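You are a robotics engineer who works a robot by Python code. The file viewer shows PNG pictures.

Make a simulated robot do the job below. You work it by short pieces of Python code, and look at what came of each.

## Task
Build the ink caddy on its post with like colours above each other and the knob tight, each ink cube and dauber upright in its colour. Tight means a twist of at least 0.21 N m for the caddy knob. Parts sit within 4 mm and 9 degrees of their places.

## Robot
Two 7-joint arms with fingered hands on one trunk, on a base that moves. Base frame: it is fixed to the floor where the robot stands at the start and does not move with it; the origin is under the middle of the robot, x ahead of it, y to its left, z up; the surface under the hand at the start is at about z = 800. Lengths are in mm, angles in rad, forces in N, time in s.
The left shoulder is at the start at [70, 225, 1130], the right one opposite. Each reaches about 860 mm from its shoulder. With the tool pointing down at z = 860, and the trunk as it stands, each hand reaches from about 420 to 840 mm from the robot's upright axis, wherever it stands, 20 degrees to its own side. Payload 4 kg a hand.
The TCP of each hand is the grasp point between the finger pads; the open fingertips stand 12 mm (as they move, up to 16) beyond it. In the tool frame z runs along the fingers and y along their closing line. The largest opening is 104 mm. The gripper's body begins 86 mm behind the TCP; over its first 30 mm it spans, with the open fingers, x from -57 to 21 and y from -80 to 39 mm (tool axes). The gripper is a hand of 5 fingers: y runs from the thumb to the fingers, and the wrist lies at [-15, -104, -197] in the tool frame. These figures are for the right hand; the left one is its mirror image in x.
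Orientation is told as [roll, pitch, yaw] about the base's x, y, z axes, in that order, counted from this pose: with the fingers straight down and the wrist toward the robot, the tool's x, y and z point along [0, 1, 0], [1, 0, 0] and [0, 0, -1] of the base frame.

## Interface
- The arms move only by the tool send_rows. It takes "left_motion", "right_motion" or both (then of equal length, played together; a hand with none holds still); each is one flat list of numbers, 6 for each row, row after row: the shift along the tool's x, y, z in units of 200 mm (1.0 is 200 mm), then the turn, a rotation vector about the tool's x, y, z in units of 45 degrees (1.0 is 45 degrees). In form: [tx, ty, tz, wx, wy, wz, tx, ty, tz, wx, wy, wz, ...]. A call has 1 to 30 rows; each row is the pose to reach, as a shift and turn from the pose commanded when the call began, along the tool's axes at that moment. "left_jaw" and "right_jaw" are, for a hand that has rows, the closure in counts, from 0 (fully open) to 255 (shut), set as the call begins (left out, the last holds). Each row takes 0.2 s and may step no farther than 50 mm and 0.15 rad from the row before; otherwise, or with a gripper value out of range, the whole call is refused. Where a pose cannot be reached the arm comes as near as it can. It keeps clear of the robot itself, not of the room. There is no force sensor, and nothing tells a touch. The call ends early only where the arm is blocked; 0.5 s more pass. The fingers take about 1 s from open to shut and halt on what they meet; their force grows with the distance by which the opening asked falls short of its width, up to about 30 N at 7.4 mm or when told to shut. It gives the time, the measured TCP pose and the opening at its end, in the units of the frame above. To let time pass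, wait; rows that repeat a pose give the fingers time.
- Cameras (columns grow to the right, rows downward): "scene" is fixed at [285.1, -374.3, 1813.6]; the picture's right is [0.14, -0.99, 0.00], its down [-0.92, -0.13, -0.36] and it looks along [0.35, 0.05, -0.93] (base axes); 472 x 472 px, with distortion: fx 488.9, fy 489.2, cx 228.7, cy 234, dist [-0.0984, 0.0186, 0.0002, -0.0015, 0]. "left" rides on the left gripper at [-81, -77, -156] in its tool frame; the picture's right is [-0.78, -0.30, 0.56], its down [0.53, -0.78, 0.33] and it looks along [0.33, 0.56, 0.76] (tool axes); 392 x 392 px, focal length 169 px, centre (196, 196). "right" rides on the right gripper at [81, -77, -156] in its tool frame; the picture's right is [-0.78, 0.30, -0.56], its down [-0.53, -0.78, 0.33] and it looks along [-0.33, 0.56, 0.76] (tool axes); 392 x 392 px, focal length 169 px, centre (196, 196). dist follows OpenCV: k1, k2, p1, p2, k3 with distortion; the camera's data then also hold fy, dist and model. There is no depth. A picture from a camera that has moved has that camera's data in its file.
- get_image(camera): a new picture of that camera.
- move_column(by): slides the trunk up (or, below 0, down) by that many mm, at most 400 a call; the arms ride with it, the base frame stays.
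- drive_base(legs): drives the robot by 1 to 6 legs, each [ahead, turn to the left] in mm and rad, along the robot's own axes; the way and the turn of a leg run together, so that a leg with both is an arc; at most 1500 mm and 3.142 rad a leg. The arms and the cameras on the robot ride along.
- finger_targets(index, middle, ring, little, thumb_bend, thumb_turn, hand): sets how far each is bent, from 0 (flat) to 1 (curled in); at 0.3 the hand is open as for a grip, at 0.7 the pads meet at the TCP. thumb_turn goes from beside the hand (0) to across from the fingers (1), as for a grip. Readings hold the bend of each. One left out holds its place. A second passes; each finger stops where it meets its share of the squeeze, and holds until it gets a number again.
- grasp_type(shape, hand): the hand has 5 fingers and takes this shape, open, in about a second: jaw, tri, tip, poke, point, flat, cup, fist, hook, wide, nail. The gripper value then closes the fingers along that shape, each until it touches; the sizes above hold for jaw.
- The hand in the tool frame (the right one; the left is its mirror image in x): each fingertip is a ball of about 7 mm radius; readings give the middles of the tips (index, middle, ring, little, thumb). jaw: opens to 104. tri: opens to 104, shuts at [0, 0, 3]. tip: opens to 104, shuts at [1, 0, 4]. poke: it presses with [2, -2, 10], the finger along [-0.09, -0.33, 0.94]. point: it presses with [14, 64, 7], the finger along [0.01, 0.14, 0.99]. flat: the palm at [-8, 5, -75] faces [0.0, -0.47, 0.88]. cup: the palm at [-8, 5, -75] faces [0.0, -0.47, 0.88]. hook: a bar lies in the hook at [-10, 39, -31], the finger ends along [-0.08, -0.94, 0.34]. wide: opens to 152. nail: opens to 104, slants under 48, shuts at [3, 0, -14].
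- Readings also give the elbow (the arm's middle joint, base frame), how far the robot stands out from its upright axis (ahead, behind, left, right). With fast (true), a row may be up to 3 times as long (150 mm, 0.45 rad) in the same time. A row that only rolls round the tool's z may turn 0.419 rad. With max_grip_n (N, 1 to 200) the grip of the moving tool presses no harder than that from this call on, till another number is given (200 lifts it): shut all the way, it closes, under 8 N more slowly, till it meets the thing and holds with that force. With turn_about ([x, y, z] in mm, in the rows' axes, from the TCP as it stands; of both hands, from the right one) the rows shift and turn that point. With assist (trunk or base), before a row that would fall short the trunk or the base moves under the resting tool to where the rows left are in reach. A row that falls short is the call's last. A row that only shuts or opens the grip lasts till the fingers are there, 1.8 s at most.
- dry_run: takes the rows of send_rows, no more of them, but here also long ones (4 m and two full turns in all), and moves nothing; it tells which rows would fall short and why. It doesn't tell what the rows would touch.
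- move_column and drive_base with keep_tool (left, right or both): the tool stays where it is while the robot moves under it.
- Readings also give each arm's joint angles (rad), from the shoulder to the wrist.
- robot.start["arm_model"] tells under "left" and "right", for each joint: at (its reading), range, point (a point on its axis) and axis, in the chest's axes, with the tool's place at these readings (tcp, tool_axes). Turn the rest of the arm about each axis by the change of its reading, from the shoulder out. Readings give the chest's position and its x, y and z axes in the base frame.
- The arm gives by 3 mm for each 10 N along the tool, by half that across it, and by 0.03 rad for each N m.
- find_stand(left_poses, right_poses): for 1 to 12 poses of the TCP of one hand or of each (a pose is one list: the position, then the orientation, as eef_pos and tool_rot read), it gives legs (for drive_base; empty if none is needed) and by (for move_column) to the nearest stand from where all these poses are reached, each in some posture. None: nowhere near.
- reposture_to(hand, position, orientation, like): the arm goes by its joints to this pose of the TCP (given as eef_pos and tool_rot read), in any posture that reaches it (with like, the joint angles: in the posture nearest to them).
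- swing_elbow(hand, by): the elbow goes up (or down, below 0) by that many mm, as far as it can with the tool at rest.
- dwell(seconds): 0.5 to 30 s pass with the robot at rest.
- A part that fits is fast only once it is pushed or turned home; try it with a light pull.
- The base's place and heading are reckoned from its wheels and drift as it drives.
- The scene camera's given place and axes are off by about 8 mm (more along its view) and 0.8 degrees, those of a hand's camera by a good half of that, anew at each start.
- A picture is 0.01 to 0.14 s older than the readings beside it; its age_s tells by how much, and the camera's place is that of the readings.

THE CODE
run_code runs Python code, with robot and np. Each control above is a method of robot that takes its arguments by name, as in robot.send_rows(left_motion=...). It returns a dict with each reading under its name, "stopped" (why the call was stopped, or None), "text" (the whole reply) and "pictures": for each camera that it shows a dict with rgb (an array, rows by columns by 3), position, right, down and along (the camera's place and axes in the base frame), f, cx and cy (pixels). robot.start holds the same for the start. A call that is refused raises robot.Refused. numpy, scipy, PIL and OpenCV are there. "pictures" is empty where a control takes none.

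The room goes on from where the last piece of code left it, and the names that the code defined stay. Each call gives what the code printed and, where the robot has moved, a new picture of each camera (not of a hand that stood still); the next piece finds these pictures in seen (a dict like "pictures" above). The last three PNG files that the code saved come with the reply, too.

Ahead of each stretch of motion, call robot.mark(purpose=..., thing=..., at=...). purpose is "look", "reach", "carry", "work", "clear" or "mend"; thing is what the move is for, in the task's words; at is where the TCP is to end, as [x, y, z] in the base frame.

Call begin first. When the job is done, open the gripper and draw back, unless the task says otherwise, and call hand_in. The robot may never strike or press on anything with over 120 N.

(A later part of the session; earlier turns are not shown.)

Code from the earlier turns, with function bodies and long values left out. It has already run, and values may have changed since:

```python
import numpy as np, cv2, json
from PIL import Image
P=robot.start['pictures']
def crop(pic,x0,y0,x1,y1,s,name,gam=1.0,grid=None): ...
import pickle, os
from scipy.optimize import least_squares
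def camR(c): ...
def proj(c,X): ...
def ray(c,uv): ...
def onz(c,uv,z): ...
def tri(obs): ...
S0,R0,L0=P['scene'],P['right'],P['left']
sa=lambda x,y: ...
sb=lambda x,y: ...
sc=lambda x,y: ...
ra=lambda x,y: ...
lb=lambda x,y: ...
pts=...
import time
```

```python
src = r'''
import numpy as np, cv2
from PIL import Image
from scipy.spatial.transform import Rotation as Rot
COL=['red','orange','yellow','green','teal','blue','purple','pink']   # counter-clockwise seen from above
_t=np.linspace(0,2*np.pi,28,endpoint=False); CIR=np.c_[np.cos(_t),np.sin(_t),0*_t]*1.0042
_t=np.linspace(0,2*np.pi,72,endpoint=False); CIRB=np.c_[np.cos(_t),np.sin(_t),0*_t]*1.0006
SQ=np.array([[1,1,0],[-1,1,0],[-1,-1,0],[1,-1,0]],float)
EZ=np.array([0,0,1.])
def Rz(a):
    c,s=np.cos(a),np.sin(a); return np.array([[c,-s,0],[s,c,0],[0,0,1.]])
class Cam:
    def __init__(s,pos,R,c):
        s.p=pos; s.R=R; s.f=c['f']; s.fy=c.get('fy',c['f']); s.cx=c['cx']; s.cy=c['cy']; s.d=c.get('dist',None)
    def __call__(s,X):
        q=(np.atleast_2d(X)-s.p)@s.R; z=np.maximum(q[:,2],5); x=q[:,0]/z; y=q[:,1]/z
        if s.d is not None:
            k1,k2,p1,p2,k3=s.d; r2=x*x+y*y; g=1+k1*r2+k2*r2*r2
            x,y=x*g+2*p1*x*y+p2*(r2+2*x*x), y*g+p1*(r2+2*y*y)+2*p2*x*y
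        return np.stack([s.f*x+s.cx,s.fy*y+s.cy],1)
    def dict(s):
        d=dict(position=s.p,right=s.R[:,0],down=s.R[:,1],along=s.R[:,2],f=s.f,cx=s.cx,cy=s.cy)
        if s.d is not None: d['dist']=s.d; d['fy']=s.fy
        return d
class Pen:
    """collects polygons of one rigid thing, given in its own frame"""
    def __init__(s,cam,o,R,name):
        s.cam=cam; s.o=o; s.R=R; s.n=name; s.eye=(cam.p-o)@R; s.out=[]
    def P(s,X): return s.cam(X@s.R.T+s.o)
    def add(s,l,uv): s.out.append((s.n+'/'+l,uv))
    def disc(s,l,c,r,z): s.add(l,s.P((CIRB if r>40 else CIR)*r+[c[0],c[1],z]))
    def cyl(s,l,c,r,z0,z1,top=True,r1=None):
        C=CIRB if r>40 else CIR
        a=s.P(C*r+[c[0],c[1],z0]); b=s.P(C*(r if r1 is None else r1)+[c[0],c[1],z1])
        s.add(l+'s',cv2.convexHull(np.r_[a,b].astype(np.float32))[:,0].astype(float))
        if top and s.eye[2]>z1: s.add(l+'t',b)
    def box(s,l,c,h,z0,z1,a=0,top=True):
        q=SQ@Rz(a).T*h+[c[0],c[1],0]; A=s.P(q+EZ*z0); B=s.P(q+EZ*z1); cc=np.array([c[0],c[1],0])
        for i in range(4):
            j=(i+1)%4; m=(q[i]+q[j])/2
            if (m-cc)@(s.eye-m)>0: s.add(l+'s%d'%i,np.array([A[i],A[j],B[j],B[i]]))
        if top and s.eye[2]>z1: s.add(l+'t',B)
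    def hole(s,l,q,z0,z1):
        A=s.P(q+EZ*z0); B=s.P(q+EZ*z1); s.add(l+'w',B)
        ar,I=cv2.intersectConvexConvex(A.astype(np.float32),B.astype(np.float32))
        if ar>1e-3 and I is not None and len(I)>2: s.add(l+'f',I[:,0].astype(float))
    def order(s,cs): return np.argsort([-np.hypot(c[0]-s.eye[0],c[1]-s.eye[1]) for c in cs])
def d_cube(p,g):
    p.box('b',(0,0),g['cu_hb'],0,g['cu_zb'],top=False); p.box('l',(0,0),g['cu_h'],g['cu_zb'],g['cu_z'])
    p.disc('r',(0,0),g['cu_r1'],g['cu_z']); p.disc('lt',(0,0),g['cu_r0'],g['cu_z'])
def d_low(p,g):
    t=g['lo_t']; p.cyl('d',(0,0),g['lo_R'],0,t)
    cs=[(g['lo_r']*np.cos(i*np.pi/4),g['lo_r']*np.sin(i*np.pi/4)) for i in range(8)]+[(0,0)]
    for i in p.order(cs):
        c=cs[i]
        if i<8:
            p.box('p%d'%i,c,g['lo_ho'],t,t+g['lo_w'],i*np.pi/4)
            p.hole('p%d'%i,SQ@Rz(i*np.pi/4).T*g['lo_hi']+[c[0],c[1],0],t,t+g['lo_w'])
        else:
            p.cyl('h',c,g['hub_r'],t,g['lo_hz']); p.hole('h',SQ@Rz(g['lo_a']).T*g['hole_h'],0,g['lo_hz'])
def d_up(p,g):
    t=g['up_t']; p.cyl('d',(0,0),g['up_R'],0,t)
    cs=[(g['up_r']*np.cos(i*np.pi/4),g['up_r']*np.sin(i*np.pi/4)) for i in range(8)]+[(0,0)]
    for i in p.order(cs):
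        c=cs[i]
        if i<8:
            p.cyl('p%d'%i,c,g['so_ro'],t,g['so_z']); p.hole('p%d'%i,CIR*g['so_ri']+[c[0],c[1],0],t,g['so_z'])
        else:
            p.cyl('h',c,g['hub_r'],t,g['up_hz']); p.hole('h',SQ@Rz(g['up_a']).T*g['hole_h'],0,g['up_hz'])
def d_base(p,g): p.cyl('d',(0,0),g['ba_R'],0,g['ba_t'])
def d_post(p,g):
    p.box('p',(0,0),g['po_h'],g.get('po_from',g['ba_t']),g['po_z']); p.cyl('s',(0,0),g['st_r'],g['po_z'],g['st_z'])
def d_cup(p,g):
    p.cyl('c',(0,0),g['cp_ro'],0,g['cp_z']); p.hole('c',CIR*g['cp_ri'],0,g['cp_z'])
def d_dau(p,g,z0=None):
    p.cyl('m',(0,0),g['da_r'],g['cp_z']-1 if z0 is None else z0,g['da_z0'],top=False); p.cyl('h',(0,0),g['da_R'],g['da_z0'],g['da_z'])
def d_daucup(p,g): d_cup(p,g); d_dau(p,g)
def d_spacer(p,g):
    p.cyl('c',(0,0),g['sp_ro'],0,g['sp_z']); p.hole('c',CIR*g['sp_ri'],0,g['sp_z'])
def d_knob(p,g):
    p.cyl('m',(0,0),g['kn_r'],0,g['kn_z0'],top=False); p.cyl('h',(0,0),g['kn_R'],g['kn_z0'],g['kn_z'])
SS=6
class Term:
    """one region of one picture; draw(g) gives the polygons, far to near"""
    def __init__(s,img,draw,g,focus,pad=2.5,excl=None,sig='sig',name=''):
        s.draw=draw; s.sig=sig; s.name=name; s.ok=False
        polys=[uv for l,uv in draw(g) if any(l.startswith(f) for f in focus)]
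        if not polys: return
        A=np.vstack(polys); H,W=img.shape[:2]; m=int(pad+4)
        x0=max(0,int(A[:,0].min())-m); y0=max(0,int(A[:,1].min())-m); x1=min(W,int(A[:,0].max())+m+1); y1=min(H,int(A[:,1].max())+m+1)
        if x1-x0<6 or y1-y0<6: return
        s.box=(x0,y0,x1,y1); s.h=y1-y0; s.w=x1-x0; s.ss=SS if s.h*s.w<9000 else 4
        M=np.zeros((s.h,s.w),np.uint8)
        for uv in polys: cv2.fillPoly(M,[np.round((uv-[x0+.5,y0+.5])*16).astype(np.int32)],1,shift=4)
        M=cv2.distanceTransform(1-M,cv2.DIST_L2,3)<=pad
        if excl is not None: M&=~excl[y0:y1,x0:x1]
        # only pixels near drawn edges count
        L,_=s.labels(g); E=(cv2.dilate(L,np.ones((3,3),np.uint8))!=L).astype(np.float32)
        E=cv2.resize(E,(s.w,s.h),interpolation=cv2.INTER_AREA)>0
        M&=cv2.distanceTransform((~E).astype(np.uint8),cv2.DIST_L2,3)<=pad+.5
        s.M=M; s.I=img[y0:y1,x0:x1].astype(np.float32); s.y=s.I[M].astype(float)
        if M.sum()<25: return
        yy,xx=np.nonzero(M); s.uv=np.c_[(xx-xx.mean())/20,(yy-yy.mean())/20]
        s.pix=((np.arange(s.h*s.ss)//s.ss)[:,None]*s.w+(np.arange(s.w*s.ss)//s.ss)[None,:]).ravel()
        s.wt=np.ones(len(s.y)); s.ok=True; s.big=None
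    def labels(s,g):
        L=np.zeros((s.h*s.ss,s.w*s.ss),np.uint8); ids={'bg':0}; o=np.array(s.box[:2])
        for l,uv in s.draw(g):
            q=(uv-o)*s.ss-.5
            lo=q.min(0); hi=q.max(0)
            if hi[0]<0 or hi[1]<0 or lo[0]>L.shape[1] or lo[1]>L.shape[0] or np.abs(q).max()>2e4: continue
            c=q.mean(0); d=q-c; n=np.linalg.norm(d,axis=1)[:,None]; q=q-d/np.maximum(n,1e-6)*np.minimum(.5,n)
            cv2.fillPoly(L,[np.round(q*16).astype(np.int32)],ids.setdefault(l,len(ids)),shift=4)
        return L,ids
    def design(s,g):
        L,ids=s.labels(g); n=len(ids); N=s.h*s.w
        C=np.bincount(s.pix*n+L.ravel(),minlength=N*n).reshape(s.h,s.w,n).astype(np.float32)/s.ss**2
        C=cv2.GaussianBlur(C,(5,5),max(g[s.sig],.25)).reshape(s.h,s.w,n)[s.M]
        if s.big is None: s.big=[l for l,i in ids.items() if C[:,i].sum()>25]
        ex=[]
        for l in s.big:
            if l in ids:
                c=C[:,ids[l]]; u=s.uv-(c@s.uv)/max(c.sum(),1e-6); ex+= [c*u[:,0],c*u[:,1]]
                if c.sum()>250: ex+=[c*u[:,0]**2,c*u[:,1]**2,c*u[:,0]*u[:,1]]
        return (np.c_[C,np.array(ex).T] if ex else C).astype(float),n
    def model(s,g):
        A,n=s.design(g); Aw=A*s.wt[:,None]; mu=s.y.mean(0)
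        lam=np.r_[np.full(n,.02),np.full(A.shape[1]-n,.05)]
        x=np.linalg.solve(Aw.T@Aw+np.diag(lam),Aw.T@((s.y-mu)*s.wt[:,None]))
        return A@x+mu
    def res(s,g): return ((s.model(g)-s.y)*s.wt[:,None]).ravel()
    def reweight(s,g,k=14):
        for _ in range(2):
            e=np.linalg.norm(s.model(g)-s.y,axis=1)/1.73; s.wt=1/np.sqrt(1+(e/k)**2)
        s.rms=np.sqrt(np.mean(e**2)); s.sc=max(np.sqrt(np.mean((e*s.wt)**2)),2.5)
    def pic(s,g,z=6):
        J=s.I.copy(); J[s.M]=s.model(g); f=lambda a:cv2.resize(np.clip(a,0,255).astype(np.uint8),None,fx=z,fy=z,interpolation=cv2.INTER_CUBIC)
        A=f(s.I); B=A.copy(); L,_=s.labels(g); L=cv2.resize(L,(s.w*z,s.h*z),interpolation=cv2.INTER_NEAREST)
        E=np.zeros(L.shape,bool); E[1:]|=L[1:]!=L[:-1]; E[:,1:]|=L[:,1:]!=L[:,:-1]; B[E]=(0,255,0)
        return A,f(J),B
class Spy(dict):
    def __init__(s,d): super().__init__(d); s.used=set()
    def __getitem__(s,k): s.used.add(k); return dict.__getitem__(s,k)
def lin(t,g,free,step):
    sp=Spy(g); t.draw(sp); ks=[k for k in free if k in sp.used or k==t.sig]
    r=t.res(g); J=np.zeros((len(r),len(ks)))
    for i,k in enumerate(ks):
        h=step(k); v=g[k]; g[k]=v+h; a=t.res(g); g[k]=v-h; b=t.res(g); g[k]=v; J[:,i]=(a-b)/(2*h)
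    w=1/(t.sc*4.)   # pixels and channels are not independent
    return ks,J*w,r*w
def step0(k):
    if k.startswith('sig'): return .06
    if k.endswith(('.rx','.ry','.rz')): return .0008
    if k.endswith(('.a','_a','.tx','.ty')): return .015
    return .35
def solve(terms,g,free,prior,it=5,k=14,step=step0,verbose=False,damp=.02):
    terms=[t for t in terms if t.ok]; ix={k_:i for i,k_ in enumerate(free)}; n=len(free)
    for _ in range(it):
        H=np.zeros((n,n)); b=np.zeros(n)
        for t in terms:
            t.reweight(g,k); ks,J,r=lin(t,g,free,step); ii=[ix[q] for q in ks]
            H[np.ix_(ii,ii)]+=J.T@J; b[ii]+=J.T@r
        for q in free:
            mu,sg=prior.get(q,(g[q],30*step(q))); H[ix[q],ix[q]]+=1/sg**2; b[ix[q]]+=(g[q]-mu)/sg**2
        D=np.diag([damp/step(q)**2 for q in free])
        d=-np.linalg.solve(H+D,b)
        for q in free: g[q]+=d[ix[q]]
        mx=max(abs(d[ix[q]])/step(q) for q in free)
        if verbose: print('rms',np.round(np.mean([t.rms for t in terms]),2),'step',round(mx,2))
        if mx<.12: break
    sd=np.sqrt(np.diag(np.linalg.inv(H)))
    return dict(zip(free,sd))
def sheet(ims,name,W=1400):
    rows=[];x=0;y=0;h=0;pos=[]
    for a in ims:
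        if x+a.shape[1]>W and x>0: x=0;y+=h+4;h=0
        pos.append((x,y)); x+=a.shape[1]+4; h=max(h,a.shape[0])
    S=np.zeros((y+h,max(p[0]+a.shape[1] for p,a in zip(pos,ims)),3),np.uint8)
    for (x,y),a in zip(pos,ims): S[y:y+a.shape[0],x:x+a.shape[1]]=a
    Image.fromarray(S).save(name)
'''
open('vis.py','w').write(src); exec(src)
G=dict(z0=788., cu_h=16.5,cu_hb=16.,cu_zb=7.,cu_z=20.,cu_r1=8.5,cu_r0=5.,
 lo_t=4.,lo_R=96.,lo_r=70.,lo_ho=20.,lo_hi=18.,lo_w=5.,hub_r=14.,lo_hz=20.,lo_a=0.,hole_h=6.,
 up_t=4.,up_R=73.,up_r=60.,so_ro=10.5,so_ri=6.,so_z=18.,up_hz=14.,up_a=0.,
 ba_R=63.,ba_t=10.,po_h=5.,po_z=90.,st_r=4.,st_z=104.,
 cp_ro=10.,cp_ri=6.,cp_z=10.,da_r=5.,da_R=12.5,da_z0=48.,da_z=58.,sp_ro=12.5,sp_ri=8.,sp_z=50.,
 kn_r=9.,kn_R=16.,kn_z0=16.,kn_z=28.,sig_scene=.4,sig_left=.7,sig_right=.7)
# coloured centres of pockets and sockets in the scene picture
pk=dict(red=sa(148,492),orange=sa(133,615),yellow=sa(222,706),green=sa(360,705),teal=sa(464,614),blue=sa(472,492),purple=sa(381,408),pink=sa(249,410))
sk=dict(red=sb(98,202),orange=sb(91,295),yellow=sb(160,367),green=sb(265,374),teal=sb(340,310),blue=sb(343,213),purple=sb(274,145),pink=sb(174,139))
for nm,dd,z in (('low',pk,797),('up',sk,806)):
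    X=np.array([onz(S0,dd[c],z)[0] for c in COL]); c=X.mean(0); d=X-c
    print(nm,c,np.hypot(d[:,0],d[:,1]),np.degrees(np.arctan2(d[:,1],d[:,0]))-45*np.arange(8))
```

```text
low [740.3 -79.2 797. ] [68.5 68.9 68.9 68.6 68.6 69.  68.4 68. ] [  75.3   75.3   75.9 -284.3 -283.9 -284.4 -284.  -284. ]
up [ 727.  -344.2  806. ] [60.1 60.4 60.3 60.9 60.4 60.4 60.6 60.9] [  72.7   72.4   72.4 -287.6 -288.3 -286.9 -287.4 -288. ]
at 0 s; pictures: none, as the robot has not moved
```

```python
src2=r'''
DRAW={'low':d_low,'up':d_up,'base':d_base,'post':d_post,'spacer':d_spacer,'knob':d_knob}
for c in COL: DRAW['c_'+c]=d_cube; DRAW['d_'+c]=d_daucup
RAD={'low':100,'up':78,'base':68,'post':12}
PICS={}
def addpic(pid,camname,pic,**kw):
    PICS[pid]=dict(cam=camname,pic=pic,img=np.asarray(pic['rgb']).astype(np.uint8),R=camR(pic),p=np.asarray(pic['position'],float),**kw)
def v3(g,n,ks): return np.array([g[n+'.'+k] for k in ks])
def getcam(pid,g):
    q=PICS[pid]; n=q['cam']; R=q['R']; p=q['p']
    p=p+R@v3(g,n,'xyz'); R=R@Rot.from_rotvec(v3(g,n,('rx','ry','rz'))).as_matrix()
    e=q.get('err')
    if e:   # a shift and turn of the whole hand (or robot) about the point 'piv'
        Q=Rot.from_rotvec(v3(g,e,('rx','ry','rz'))).as_matrix(); p=q['piv']+Q@(p-q['piv'])+v3(g,e,'xyz'); R=Q@R
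    return Cam(p,R,q['pic'])
def pose_of(n,g):
    b='base' if n=='post' else n
    return np.array([g[b+'.x'],g[b+'.y'],g['z0']]),Rz(g[n+'.a'] if n+'.a' in g else 0)
def drawer(pid,names):
    def draw(g):
        cam=getcam(pid,g); out=[]
        for n in names:
            o,R=pose_of(n,g); p=Pen(cam,o,R,n); DRAW[n](p,g); out+=p.out
        return out
    return draw
def mkterm(pid,n,g,present,excl=None,pad=2.5):
    cam=getcam(pid,g); foc=[n] if n!='base' else ['base','post']
    def bb(m):
        o,R=pose_of(m,g)
        if ((o-cam.p)@cam.R)[2]<40: return None
        p=Pen(cam,o,R,m); DRAW[m](p,g); A=np.vstack([uv for l,uv in p.out]); return cv2.convexHull(A.astype(np.float32))[:,0]
    B={m:bb(m) for m in present}
    if B[n] is None: return None
    def near(a,b):
        return b is not None and (min(-cv2.pointPolygonTest(a,(float(u),float(v)),True) for u,v in b)<5 or min(-cv2.pointPolygonTest(b,(float(u),float(v)),True) for u,v in a)<5)
    names=[m for m in present if m in foc or any(near(B[f],B[m]) for f in foc)]
    names.sort(key=lambda m:(0 if m in('low','up','base') else 1,-np.linalg.norm(pose_of(m,g)[0][:2]-cam.p[:2])))
    return Term(PICS[pid]['img'],drawer(pid,names),g,[f+'/' for f in foc],pad=pad,excl=excl,sig='sig_'+PICS[pid]['cam'],name=pid+':'+n)
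def polymask(pid,polys):
    M=np.zeros(PICS[pid]['img'].shape[:2],np.uint8)
    for q in polys: cv2.fillPoly(M,[np.round(np.array(q)).astype(np.int32)],1)
    return M>0
'''
open('vis2.py','w').write(src2); exec(src2)
PR={}
def add6(n,sp,sr):
    for k in 'xyz': G[n+'.'+k]=0.; PR[n+'.'+k]=(0,sp)
    for k in ('rx','ry','rz'): G[n+'.'+k]=0.; PR[n+'.'+k]=(0,sr)
    return [n+'.'+k for k in ('x','y','z','rx','ry','rz')]
CAMK=add6('scene',7,0.012)+add6('left',3.5,0.007)+add6('right',3.5,0.007)
addpic('s0','scene',S0); addpic('r0','right',R0); addpic('l0','left',L0)
# first a point adjustment
pts['hubL'].append((R0,np.array([193,176])/3)); pts['c_green'].append((R0,np.array([312,136])/3)); pts['c_red'].append((R0,np.array([331,178])/3)); pts['c_yellow'].append((R0,np.array([398,245])/3)); pts['knob'].append((R0,np.array([258,80])/3))
pts['matBL']=[(S0,sa(225,92)),(L0,lb(68,400))]
zgrp={k:('cz' if k.startswith('c_') else 'dz' if k.startswith('d_') else None) for k in pts}
pid={id(S0):'s0',id(R0):'r0',id(L0):'l0'}
names=list(pts); X0=np.array([tri(pts[k])[0] for k in names])
def f(x):
    g=dict(G); g.update(zip(CAMK,x[:18])); X=x[20:].reshape(-1,3); r=[x[i]/PR[k][1] for i,k in enumerate(CAMK)]
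    cams={p:getcam(p,g) for p in pid.values()}
    for k,Xi in zip(names,X):
        for c,uv in pts[k]: r+=list((cams[pid[id(c)]](Xi)[0]-uv)/0.25)
        if zgrp[k]: r.append((Xi[2]-x[18+(zgrp[k]=='dz')])/.1)
    return np.array(r)
s=least_squares(f,np.r_[np.zeros(18),805,840,X0.ravel()],x_scale='jac')
print(s.cost,np.round(s.x[:20],3).tolist())
G.update(zip(CAMK,s.x[:18])); XP=dict(zip(names,s.x[20:].reshape(-1,3)))
for k in names: print(k,XP[k])
```

```text
9.456545429443283 [1.393, 2.296, 0.264, -0.008, -0.001, -0.008, 0.186, -1.255, 1.011, -0.002, 0.001, -0.004, -0.599, 0.075, -1.417, 0.0, 0.002, 0.006, 816.197, 851.381]
hubL [723.5 -84.4 816.1]
hubU [ 711.1 -346.   812. ]
c_green [884.2 -95.5 816.2]
c_red [ 848.3 -137.7  816.2]
c_yellow [ 834.7 -223.7  816.2]
c_purple [ 840.4 -276.   816.2]
c_orange [ 775.4 -237.3  816.2]
c_blue [ 630.6 -458.   816.2]
c_teal [ 543.1 -448.2  816.2]
knob [889.  -33.3 820. ]
d_orange [ 759.3 -505.8  851.4]
d_blue [ 746.  -561.4  851.4]
d_pink [ 732.5 -617.2  851.4]
d_teal [ 685.5 -487.1  851.4]
d_yellow [ 672.4 -543.6  851.4]
post_top [ 558.7 -553.   898.1]
base [ 553.8 -552.3  820.9]
matBL [926.7  -2.7 796.3]
at 0 s; pictures: none, as the robot has not moved
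```

```python
G['z0']=796.
cs=getcam('s0',G).dict()
def setp(n,X,a=None):
    G[n+'.x'],G[n+'.y']=float(X[0]),float(X[1])
    if a is not None: G[n+'.a']=float(a)
for nm,dd,z in (('low',pk,803),('up',sk,814)):
    X=np.array([onz(cs,dd[c],z)[0] for c in COL]); c=X.mean(0); d=X-c
    a=np.angle(np.sum((d[:,0]+1j*d[:,1])*np.exp(-1j*np.pi/4*np.arange(8)))); setp(nm,c,a); print(nm,c,np.degrees(a),np.hypot(d[:,0],d[:,1]).mean())
G['lo_r']=68.;G['lo_R']=94.
cc=dict(green=(sa(416,180),sa(402,139),sa(472,162)),red=(sa(503,272),sa(480,229),sa(558,250)),yellow=(sa(713,330),sa(686,289),sa(766,300)),
 purple=(sa(848,336),sa(841,290),sa(905,333)),orange=(sa(719,472),sa(722,421),sa(779,474)),blue=(sb(449,461),sb(412,426),sb(486,426)),teal=(sb(403,654),sb(356,634),sb(430,612)),pink=(sc(196,292),sc(164,228),sc(267,266)))
for c,(m,a,b) in cc.items():
    X=onz(cs,[m,a,b],816); d=X[2]-X[1]; setp('c_'+c,X[0],(np.arctan2(d[1],d[0])+np.pi/4)%(np.pi/2)-np.pi/4); print(c,X[0],np.linalg.norm(d).round(1),np.degrees(G['c_'+c+'.a']).round(1))
dd=dict(orange=sc(238,117),blue=sc(437,190),pink=sc(638,265),teal=sc(146,358),yellow=sc(351,433),green=sc(838,342),red=sc(556,514),purple=sc(760,594))
for c,u in dd.items(): setp('d_'+c,onz(cs,u,852)[0])
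G['da_z']=56.;G['da_z0']=47.
setp('spacer',onz(cs,sc(667,427),846)[0]); setp('knob',XP['knob']); G['kn_z']=26.
setp('base',onz(cs,sc(324,899),806)[0]); G['post.a']=np.radians(-20)
X=onz(cs,[sa(303,522),sa(315,543),sa(291,556),sa(280,534)],816);print(X, np.degrees(np.arctan2(*(X[1]-X[0])[1::-1])))
X=onz(cs,[sb(214,241),sb(234,256),sb(220,275),sb(199,261)],812);print(X, np.degrees(np.arctan2(*(X[1]-X[0])[1::-1])))
G['lo_a']=np.radians(-22.5);G['up_a']=np.radians(-22.5)
ALL=list(DRAW)
def overlay(pid,g,names,box,z,name=None,gam=1.,extra=None):
    x0,y0,x1,y1=box; im=(PICS[pid]['img'][y0:y1,x0:x1]/255.)**gam*255
    im=cv2.resize(im.astype(np.uint8),None,fx=z,fy=z,interpolation=cv2.INTER_CUBIC)
    for l,uv in drawer(pid,names)(g)+(extra or []): cv2.polylines(im,[np.round(((uv-[x0,y0])*z-.5)*16).astype(np.int32)],True,(0,255,0),1,cv2.LINE_AA,shift=4)
    if name: Image.fromarray(im).save(name)
    return im
overlay('s0',G,ALL,(80,100,290,260),6,'a.png'); overlay('s0',G,ALL,(260,180,410,330),7,'b.png'); overlay('r0',G,ALL,(110,80,240,230),7,'c.png');
```

```text
low [723.7 -84.2 803. ] 76.1280963953769 67.6814108841519
up [ 712.  -346.3  814. ] 72.87010418178683 59.66248924771129
green [884.7 -95.4 816. ] 30.7 -12.2
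red [ 848.4 -138.1  816. ] 32.6 -8.6
yellow [ 835.2 -223.8  816. ] 31.6 -0.3
purple [ 840.4 -275.9  816. ] 31.4 -28.8
orange [ 775.  -236.7  816. ] 31.6 -37.0
blue [ 630.7 -458.1  816. ] 32.1 8.7
teal [ 543.2 -448.3  816. ] 32.9 25.4
pink [ 721.8 -503.5  816. ] 30.4 -13.4
[[730.8 -84.8 816. ]
 [722.9 -91.3 816. ]
 [716.2 -83.5 816. ]
 [724.6 -77.3 816. ]] -140.7281199392108
[[ 719.  -343.5  812. ]
 [ 713.2 -353.3  812. ]
 [ 703.2 -348.4  812. ]
 [ 708.4 -338.3  812. ]] -120.75405936013802
at 0 s; pictures: a.png, b.png, c.png
```

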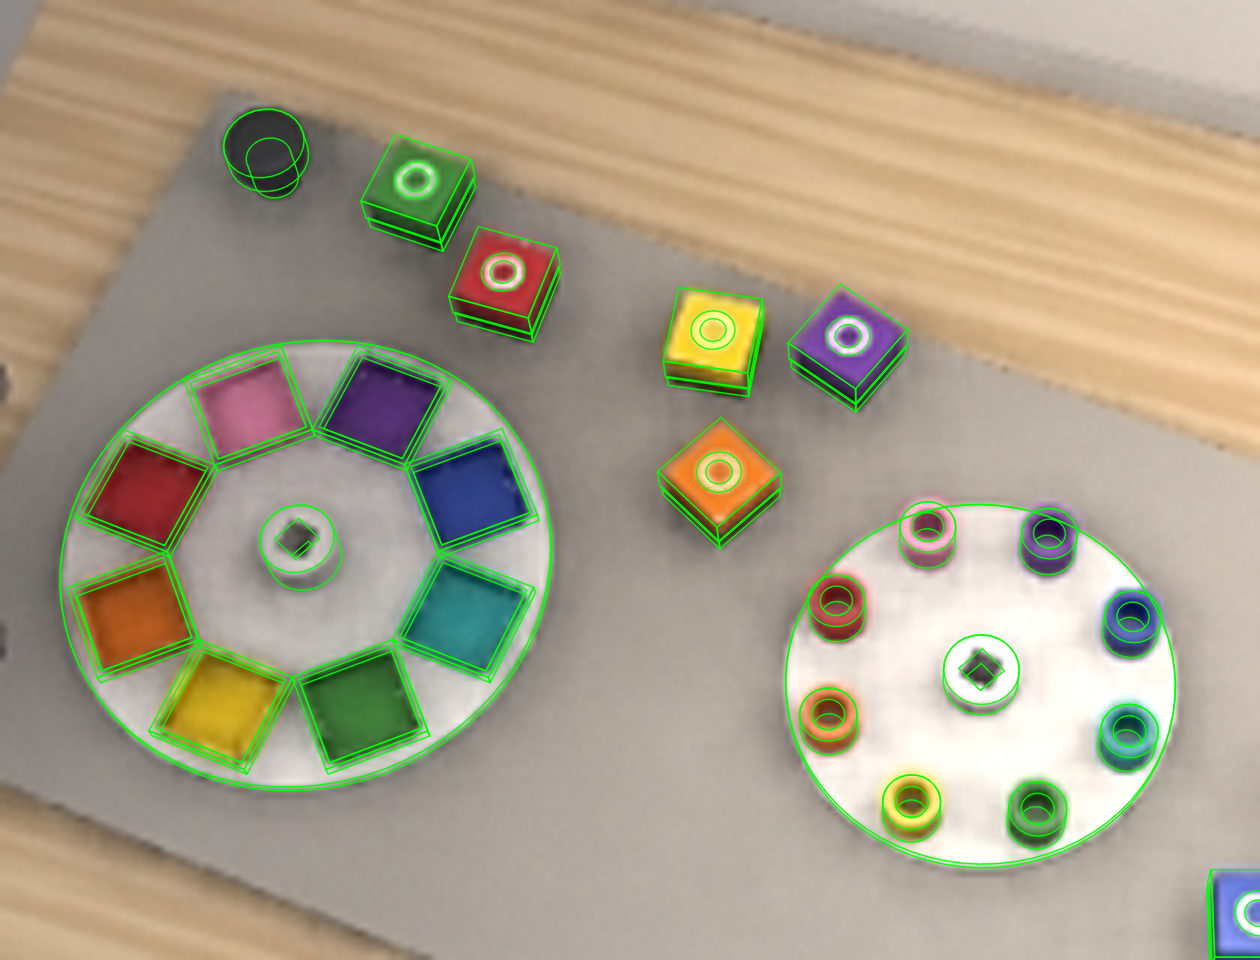

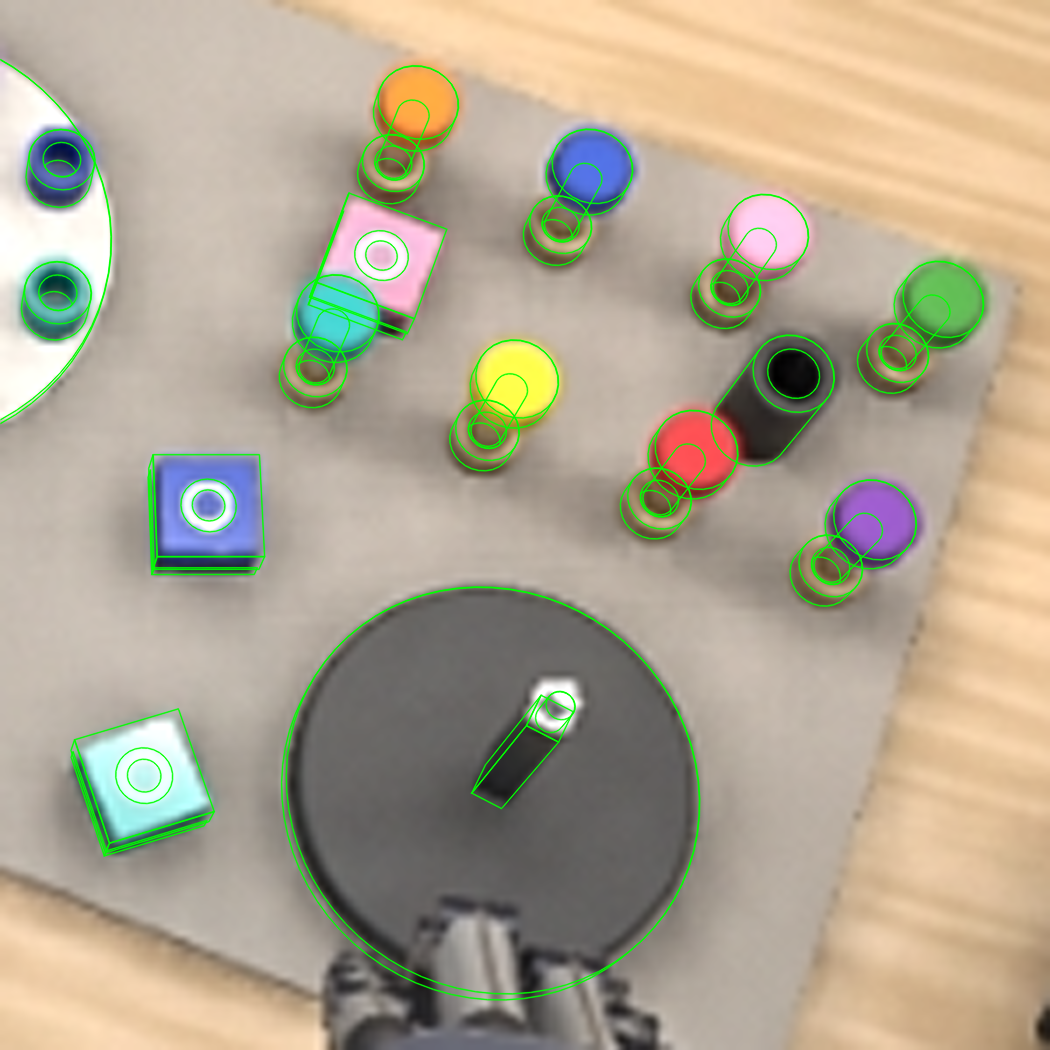

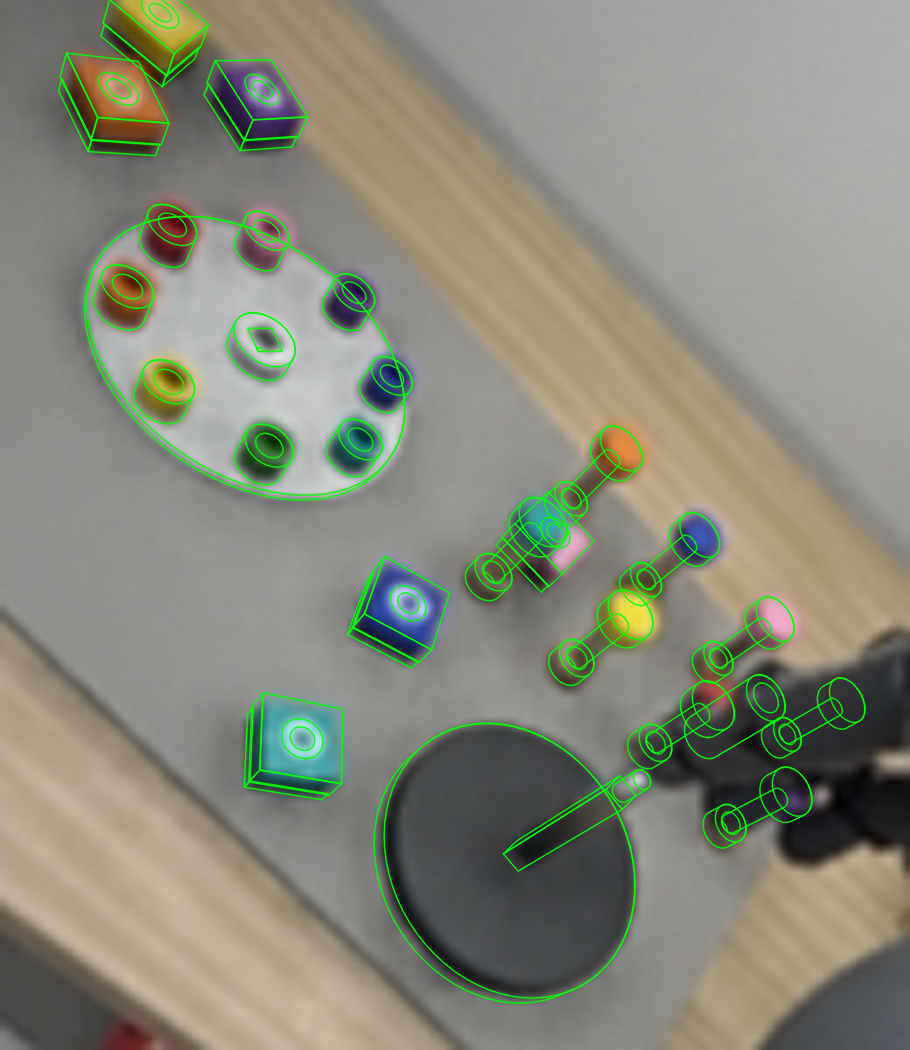

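```python
G.update(cu_h=16.,cu_hb=15.7,lo_ho=18.7,lo_hi=17.)
EX={'s0':polymask('s0',[[(302,312),(318,305),(338,305),(360,318),(365,340),(300,340)]]),
    'r0':polymask('r0',[[(201,186),(212,175),(250,165),(260,215),(208,205)]]),'l0':None}
def mkall(pids,present,g,names=None):
    T=[]
    for p in pids:
        for n in (names or present):
            if n=='post': continue
            t=mkterm(p,n,g,present,EX.get(p))
            if t is not None and t.ok: T.append(t)
    return T
SHAPE=[k for k in G if '.' not in k]
for k in SHAPE: PR[k]=(G[k],4. if not k.endswith('_a') and not k.startswith('sig') else .3)
PR['z0']=(798,6)
POSE=[k for k in G if '.' in k and k not in CAMK]
t0=time.time()
T=mkall(['s0','r0','l0'],ALL,G); print(len(T))
sd=solve(T,G,SHAPE+POSE+CAMK,PR,it=3,verbose=True); print(time.time()-t0)
def show(keys,sd=None):
    print(', '.join('%s %.2f%s'%(k,np.degrees(G[k]) if (k.endswith(('.a','_a','.rx','.ry','.rz','.tx','.ty'))) else G[k], '' if sd is None or k not in sd else '±%.2f'%(np.degrees(sd[k]) if k.endswith(('.a','_a','.rx','.ry','.rz','.tx','.ty')) else sd[k])) for k in keys))
show(SHAPE,sd);show(POSE,sd);show(CAMK,sd)
```

```text
47
rms 11.84 step 4.87
rms 10.15 step 3.54
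rms 9.5 step 2.29
32.13104248046875
z0 795.81±0.11, cu_h 15.29±0.05, cu_hb 15.00±0.08, cu_zb 7.16±0.27, cu_z 20.06±0.13, cu_r1 7.54±0.08, cu_r0 5.48±0.08, lo_t 4.17±0.14, lo_R 93.86±0.07, lo_r 67.52±0.04, lo_ho 18.72±0.04, lo_hi 15.89±0.09, lo_w 4.90±0.10, hub_r 14.52±0.08, lo_hz 19.94±0.21, lo_a -20.87±1.35, hole_h 5.79±0.09, up_t 3.90±0.15, up_R 73.42±0.08, up_r 59.44±0.03, so_ro 10.59±0.03, so_ri 6.53±0.06, so_z 20.45±0.15, up_hz 14.52±0.21, up_a -18.60±1.35, ba_R 62.79±0.12, ba_t 10.23±0.28, po_h 5.55±0.20, po_z 91.61±0.98, st_r 4.23±0.32, st_z 107.08±0.82, cp_ro 11.18±0.10, cp_ri 6.13±0.18, cp_z 10.72±0.23, da_r 4.72±0.18, da_R 12.32±0.05, da_z0 46.55±0.30, da_z 57.36±0.19, sp_ro 13.23±0.15, sp_ri 8.89±0.19, sp_z 48.90±0.53, kn_r 9.82±0.24, kn_R 16.01±0.14, kn_z0 14.98±0.45, kn_z 25.54±0.31, sig_scene 0.57±0.01, sig_left 0.74±0.01, sig_right 0.68±0.01
low.x 723.52±0.07, low.y -84.05±0.07, low.a 75.93±0.04, up.x 711.98±0.07, up.y -346.15±0.07, up.a 72.69±0.03, c_green.x 884.82±0.13, c_green.y -95.42±0.11, c_green.a -16.31±0.60, c_red.x 848.58±0.12, c_red.y -138.21±0.10, c_red.a -11.04±0.47, c_yellow.x 834.89±0.16, c_yellow.y -224.43±0.14, c_yellow.a -5.74±0.52, c_purple.x 840.46±0.11, c_purple.y -276.29±0.10, c_purple.a -27.32±0.46, c_orange.x 775.32±0.10, c_orange.y -236.92±0.09, c_orange.a -37.73±0.35, c_blue.x 630.82±0.12, c_blue.y -457.90±0.10, c_blue.a 8.36±0.37, c_teal.x 542.75±0.14, c_teal.y -448.23±0.12, c_teal.a 28.55±0.33, c_pink.x 721.13±0.14, c_pink.y -503.44±0.15, c_pink.a -14.91±0.48, d_orange.x 760.09±0.18, d_orange.y -506.38±0.14, d_blue.x 746.18±0.17, d_blue.y -561.90±0.15, d_pink.x 732.24±0.20, d_pink.y -617.54±0.16, d_teal.x 685.37±0.14, d_teal.y -487.47±0.12, d_yellow.x 671.63±0.16, d_yellow.y -543.22±0.15, d_green.x 718.66±0.21, d_green.y -673.33±0.20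, d_red.x 657.93±0.17, d_red.y -599.10±0.14, d_purple.x 644.01±0.17, d_purple.y -654.72±0.17, spacer.x 689.85±0.28, spacer.y -629.07±0.21, knob.x 890.45±0.24, knob.y -33.15±0.20, base.x 559.34±0.13, base.y -554.66±0.11, post.a -19.96±1.77
scene.x 1.40±0.10, scene.y 2.27±0.08, scene.z 0.19±0.09, scene.rx -0.44±0.00, scene.ry -0.05±0.00, scene.rz -0.41±0.01, left.x -0.04±0.12, left.y -1.42±0.12, left.z 1.18±0.10, left.rx -0.13±0.01, left.ry 0.03±0.01, left.rz -0.23±0.01, right.x -1.01±0.11, right.y 0.01±0.09, right.z -1.56±0.09, right.rx 0.01±0.01, right.ry 0.07±0.01, right.rz 0.31±0.01
at 0 s; pictures: none, as the robot has not moved
```

```python
src3=r'''
PROBE=None
def _P(s,X):
    u=s.cam(X@s.R.T+s.o)
    if PROBE is not None: PROBE.append(u)
    return u
def _order(s,cs):
    if PROBE is not None: return range(len(cs))
    return np.argsort([-np.hypot(c[0]-s.eye[0],c[1]-s.eye[1]) for c in cs])
Pen.P=_P; Pen.order=_order
def verts(t,g):
    global PROBE
    PROBE=[]
    try: t.draw(g); V=np.vstack(PROBE)
    finally: PROBE=None
    return V
def lin(t,g,free,step):
    sp=Spy(g); V0=verts(t,sp); ks=[k for k in free if k in sp.used]
    x0,y0,x1,y1=t.box; ins=(V0[:,0]>x0-8)&(V0[:,0]<x1+8)&(V0[:,1]>y0-8)&(V0[:,1]<y1+8)
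    r=t.res(g); J=np.zeros((len(r),len(ks)))
    if ks and ins.any():
        st=np.array([step(k) for k in ks]); v0=np.array([g[k] for k in ks]); D=[]
        for k,h,v in zip(ks,st,v0):
            g[k]=v+h*.01; D.append((verts(t,g)-V0)[ins].ravel()*100); g[k]=v
        U,S,Vt=np.linalg.svd(np.array(D).T,full_matrices=False)
        for i in range(len(S)):
            m=np.abs(U[:,i]).max()*S[i]
            if m<4e-4: continue
            h=min(.3/m,25); d=Vt[i]*st*h
            g.update(zip(ks,v0+d)); a=t.res(g); g.update(zip(ks,v0-d)); b=t.res(g); g.update(zip(ks,v0))
            J+=np.outer((a-b)/(2*h),Vt[i]/st)
    if t.sig in free:
        k=t.sig; h=.05; v=g[k]; g[k]=v+h; a=t.res(g); g[k]=v-h; b=t.res(g); g[k]=v; J=np.c_[J,(a-b)/(2*h)]; ks=ks+[k]
    w=1/(t.sc*4.)
    return ks,J*w,r*w
'''
open('vis3.py','w').write(src3); exec(src3)
t0=time.time()
T=mkall(['s0','r0','l0'],ALL,G)
sd=solve(T,G,SHAPE+POSE+CAMK,PR,it=4,verbose=True,damp=.002); print(time.time()-t0)
show(SHAPE,sd);show(POSE,sd);show(CAMK,sd)
TT={t.name:t for t in T}
sheet([a for n in ('s0:base','s0:c_blue','s0:d_yellow','s0:knob','s0:spacer') for a in TT[n].pic(G,7)],'a.png')
sheet([a for n in ('s0:low','l0:up') for a in TT[n].pic(G,5)],'b.png',1500)
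```

```text
rms 9.12 step 8.23
rms 8.85 step 4.7
rms 8.75 step 5.0
rms 8.72 step 8.21
32.795374155044556
z0 796.77±3.07, cu_h 15.15±0.08, cu_hb 14.66±0.10, cu_zb 7.98±0.33, cu_z 20.80±0.19, cu_r1 7.52±0.08, cu_r0 5.39±0.08, lo_t 4.12±0.22, lo_R 93.57±0.46, lo_r 67.34±0.33, lo_ho 18.75±0.10, lo_hi 15.55±0.11, lo_w 4.99±0.14, hub_r 14.47±0.10, lo_hz 19.87±0.26, lo_a -3.10±2.84, hole_h 5.91±0.07, up_t 4.83±0.20, up_R 73.41±0.36, up_r 59.09±0.29, so_ro 10.45±0.06, so_ri 6.49±0.06, so_z 22.35±0.22, up_hz 16.11±0.26, up_a -1.54±2.07, ba_R 61.09±0.31, ba_t 13.36±0.48, po_h 5.97±0.09, po_z 95.11±0.74, st_r 3.65±0.16, st_z 109.18±0.82, cp_ro 11.49±0.12, cp_ri 6.53±0.18, cp_z 12.84±0.36, da_r 4.41±0.22, da_R 12.21±0.08, da_z0 46.69±0.44, da_z 58.32±0.40, sp_ro 13.48±0.14, sp_ri 8.81±0.18, sp_z 45.61±0.74, kn_r 10.14±0.29, kn_R 15.82±0.17, kn_z0 13.56±0.67, kn_z 24.93±0.45, sig_scene 0.55±0.01, sig_left 0.73±0.01, sig_right 0.66±0.01
low.x 721.83±1.94, low.y -84.57±2.13, low.a 76.01±0.14, up.x 709.81±1.80, up.y -346.05±1.68, up.a 72.75±0.14, c_green.x 881.95±2.37, c_green.y -95.92±2.20, c_green.a -17.20±0.68, c_red.x 846.00±2.23, c_red.y -138.68±2.06, c_red.a -12.00±0.57, c_yellow.x 832.25±2.14, c_yellow.y -224.64±1.88, c_yellow.a -6.98±0.57, c_purple.x 837.93±2.15, c_purple.y -276.26±1.82, c_purple.a -26.63±0.58, c_orange.x 773.16±1.97, c_orange.y -237.12±1.81, c_orange.a -37.95±0.45, c_blue.x 629.56±1.70, c_blue.y -457.41±1.73, c_blue.a 7.42±0.46, c_teal.x 541.75±1.66, c_teal.y -447.90±1.71, c_teal.a 29.62±0.38, c_pink.x 719.45±1.86, c_pink.y -502.57±1.85, c_pink.a -15.15±0.62, d_orange.x 758.09±1.96, d_orange.y -505.55±1.88, d_blue.x 744.45±1.96, d_blue.y -560.74±1.99, d_pink.x 730.45±1.97, d_pink.y -616.15±2.14, d_teal.x 683.89±1.79, d_teal.y -486.85±1.80, d_yellow.x 670.16±1.80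, d_yellow.y -542.30±1.91, d_green.x 717.07±1.99, d_green.y -671.63±2.31, d_red.x 656.70±1.82, d_red.y -597.93±2.05, d_purple.x 642.83±1.86, d_purple.y -653.39±2.22, spacer.x 689.93±1.91, spacer.y -628.76±2.16, knob.x 888.67±2.45, knob.y -33.25±2.40, base.x 559.15±1.72, base.y -553.84±1.92, post.a -19.42±1.30
scene.x 4.83±1.98, scene.y 0.92±1.96, scene.z 2.10±3.74, scene.rx -0.56±0.05, scene.ry -0.24±0.07, scene.rz -0.44±0.13, left.x -2.17±2.02, left.y -3.64±1.95, left.z 0.69±2.01, left.rx -0.43±0.10, left.ry 0.35±0.08, left.rz -0.11±0.12, right.x -1.29±1.94, right.y 1.23±2.08, right.z -0.39±2.08, right.rx 0.21±0.09, right.ry 0.08±0.06, right.rz 0.22±0.11
at 0 s; pictures: a.png, b.png
```

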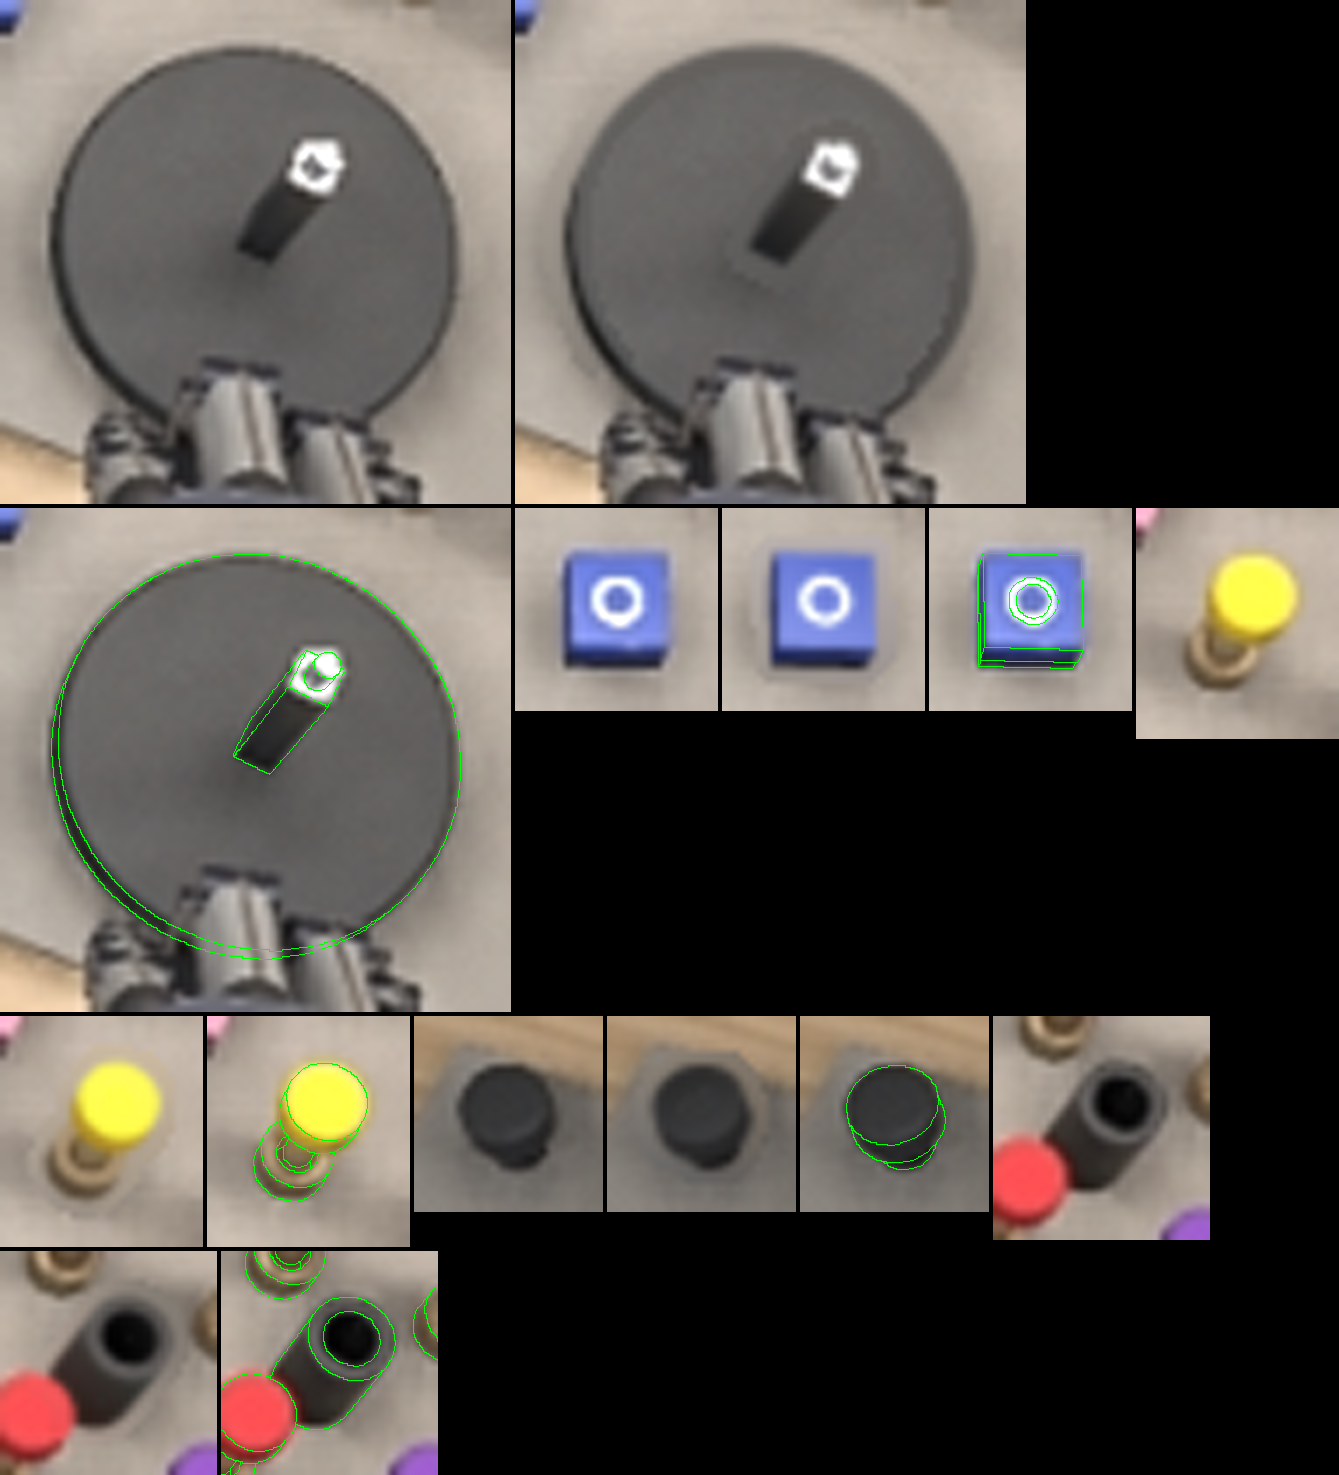

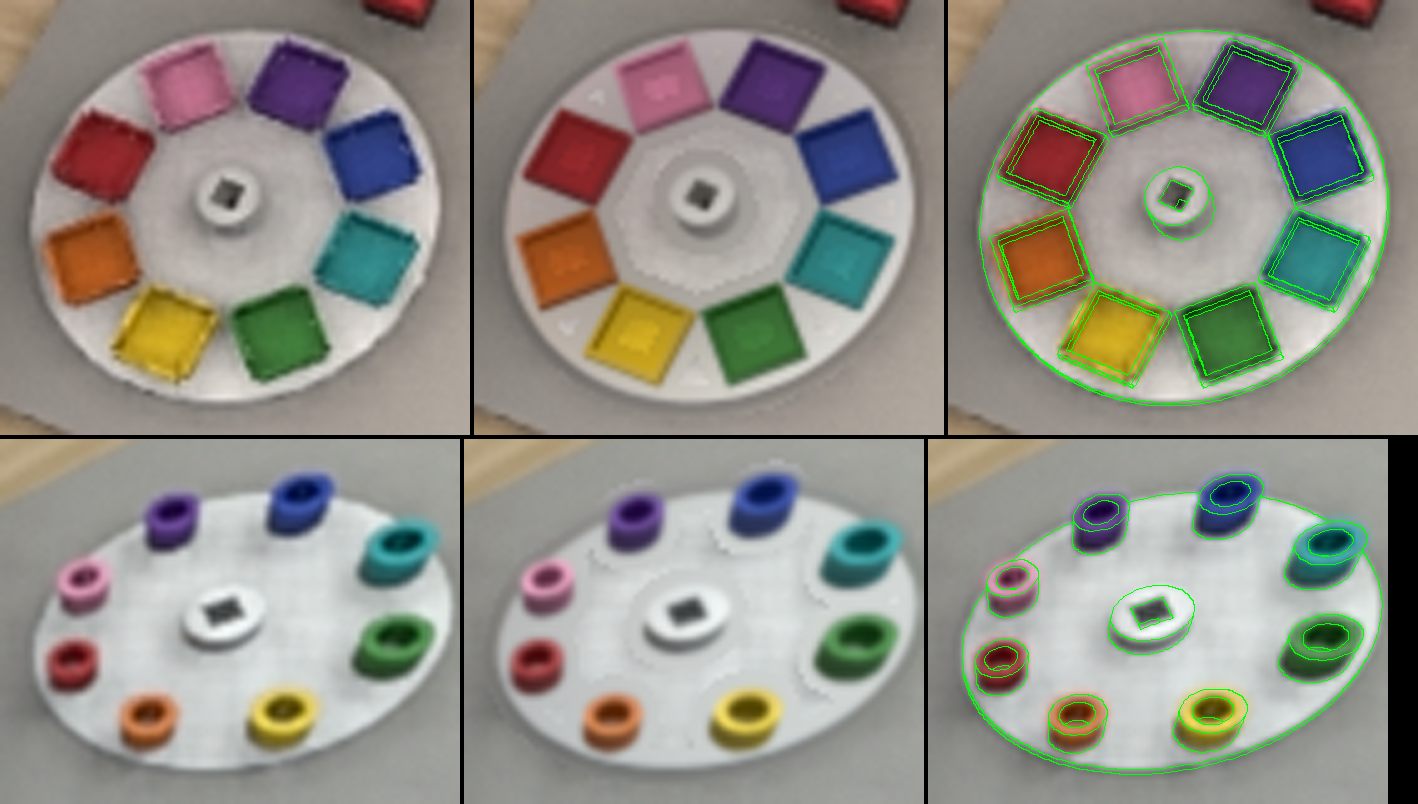

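```python
src4=r'''
AM=robot.start['arm_model']
def _sk(a): return np.array([[0,-a[2],a[1]],[a[2],0,-a[0]],[-a[1],a[0],0]])
_AM={}
for h in ('left','right'):
    m=AM[h]; ax=np.array(m['axis'],float); ax/=np.linalg.norm(ax,axis=1)[:,None]
    _AM[h]=dict(at=np.array(m['at']),rg=np.array(m['range']),pt=np.array(m['point'],float),ax=ax,K=[_sk(a) for a in ax],tcp=np.array(m['tcp'],float),R=np.array(m['tool_axes'],float).T)
def fk(h,q):
    m=_AM[h]; R=np.eye(3); t=np.zeros(3); Ps=np.zeros((7,3)); As=np.zeros((7,3))
    for i in range(7):
        Ps[i]=R@m['pt'][i]+t; As[i]=R@m['ax'][i]; d=q[i]-m['at'][i]; K=m['K'][i]
        Q=np.eye(3)+np.sin(d)*K+(1-np.cos(d))*K@K
        t=t+R@(m['pt'][i]-Q@m['pt'][i]); R=R@Q
    return R@m['tcp']+t,R@m['R'],Ps,As
def rv(R): return cv2.Rodrigues(np.ascontiguousarray(R))[0].ravel()
def ik(h,p,R,q0,it=60,ns=.15):
    m=_AM[h]; q=np.array(q0,float); lo,hi=m['rg'].T; mid=(lo+hi)/2; hw=(hi-lo)/2
    for k in range(it):
        x,Rx,Ps,As=fk(h,q); e=np.r_[(p-x)/300,rv(R@Rx.T)]
        J=np.r_[np.cross(As,x-Ps).T/300,As.T]; Ji=J.T@np.linalg.inv(J@J.T+1e-3*np.eye(6))
        u=(q-mid)/hw; dq=Ji@e
        if k<it-8: dq=dq+(np.eye(7)-Ji@J)@(-ns*(u**5*4+.2*u))
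        n=np.abs(dq).max(); q=np.clip(q+dq*min(1,.3/max(n,1e-9)),lo+.02,hi-.02)
        if n<1e-3: break
    x,Rx,Ps,As=fk(h,q)
    return q,np.linalg.norm(p-x)+300*np.linalg.norm(rv(R@Rx.T)),np.minimum(q-lo,hi-q).min(),Ps[3]
RDOWN=np.array([[0,1,0],[1,0,0],[0,0,-1.]]).T
def Rtool(yaw,roll=0,pitch=0): return Rot.from_euler('xyz',[roll,pitch,yaw]).as_matrix()@RDOWN
'''
open('kin.py','w').write(src4); exec(src4)
Q0={h:np.array(robot.start[h+'_joint angles']) for h in ('left','right')}
def yawrange(h,stand,X):
    x,y,hd,cz=stand; p=Rz(-hd)@(np.array(X,float)-[x,y,cz])
    sh=np.array([70,225 if h=='left' else -225]); b=np.arctan2(p[1]-sh[1],p[0]-sh[0])
    qc=np.array([.6,.6,-.8,1.6,-.9,.3,0]) if h=='left' else np.array([.6,.6,-.8,1.6,.9,.3,0])
    qc,e,mg,el=ik(h,p,Rtool(b),QN[h],120)
    if e>3: return None
    out=[]
    for s in (-1,1):
        q=qc;a=b
        for k in range(1,19):
            q2,e,mg2,_=ik(h,p,Rtool(b+s*k*np.radians(10)),q,25)
            if e>3 or mg2<.08: break
            q=q2;a=b+s*k*np.radians(10)
        out.append(round(np.degrees(a+hd)))
    return out,round(np.degrees(b+hd))
QN={}
for h,s in (('left',1),('right',-1)):
    q=Q0[h]; x,R,_,_=fk(h,q); tgt=np.array([600,s*200,-280.])
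    for u in np.linspace(0,1,12): q,e,mg,el=ik(h,x+(tgt-x)*u,Rtool(0),q,40)
    QN[h]=q; print(h,np.round(q,2).tolist(),e,mg,el)
tg={'left':dict(knob=(889,-33,822),green=(882,-96,818),purple=(838,-276,818),low=(722,-85,820),post=(559,-554,835),postHi=(559,-554,930),far=(559,-621,835),near=(492,-554,835)),
    'right':dict(dgreen=(717,-672,856),dorange=(758,-505,856),up=(710,-346,818),teal=(542,-448,818),post=(559,-554,835),postHi=(559,-554,930),near=(492,-554,835),nearHi=(500,-554,980))}
for st in [(110,-330,np.radians(-10),1130),(110,-330,np.radians(-10),1200),(130,-330,np.radians(-25),1130)]:
    print(st)
    for h in tg: print(' ',h,{k:yawrange(h,st,X) for k,X in tg[h].items()})
```

```text
left [1.47, 0.83, -1.69, 1.78, -2.28, 1.07, -1.97] 0.12205915262348982 0.584998382156324 [306.4 454.8 -25.8]
right [1.08, 0.79, -1.17, 1.78, 0.73, -1.28, 0.96] 0.05864966048471094 0.7285990660531609 [ 289.9 -446.4 -108.2]
(110, -330, np.float64(-0.17453292519943295), 1130)
  left {'knob': ([-3, 77], 7), 'green': ([-8, 72], 2), 'purple': ([-34, 76], -14), 'low': ([-26, 184], 4), 'post': ([-82, 18], -52), 'postHi': ([-82, 18], -52), 'far': ([-76, -16], -56), 'near': ([-88, 2], -58)}
  right {'dgreen': ([-121, 89], -11), 'dorange': ([-95, 85], 5), 'up': ([-59, 101], 21), 'teal': ([-74, 196], 16), 'post': ([-89, 181], 1), 'postHi': ([-99, 171], 1), 'near': ([-78, 182], 2), 'nearHi': ([2, 172], 2)}
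(110, -330, np.float64(-0.17453292519943295), 1200)
  left {'knob': ([-3, 67], 7), 'green': ([-8, 62], 2), 'purple': ([-24, 66], -14), 'low': ([-26, 184], 4), 'post': ([-82, 18], -52), 'postHi': ([-82, 18], -52), 'far': ([-76, -16], -56), 'near': ([-88, 2], -58)}
  right {'dgreen': ([-121, 79], -11), 'dorange': ([-85, 85], 5), 'up': ([-49, 101], 21), 'teal': ([-64, 196], 16), 'post': ([-99, 181], 1), 'postHi': ([-99, 181], 1), 'near': ([-78, 182], 2), 'nearHi': ([2, 182], 2)}
(130, -330, np.float64(-0.4363323129985824), 1130)
  left {'knob': ([-8, 112], 12), 'green': ([-14, 116], 6), 'purple': ([-42, 118], -12), 'low': ([-121, 189], 9), 'post': ([-86, 124], -56), 'postHi': ([-86, 94], -56), 'far': ([-90, 40], -60), 'near': ([-103, 117], -63)}
  right {'dgreen': ([-100, 70], -10), 'dorange': ([-55, 65], 5), 'up': ([-10, 70], 20), 'teal': ([-95, 195], 15), 'post': ([-109, 181], 1), 'postHi': ([-119, 151], 1), 'near': ([-89, 181], 1), 'nearHi': ([-109, 161], 1)}
at 0 s; pictures: none, as the robot has not moved
```

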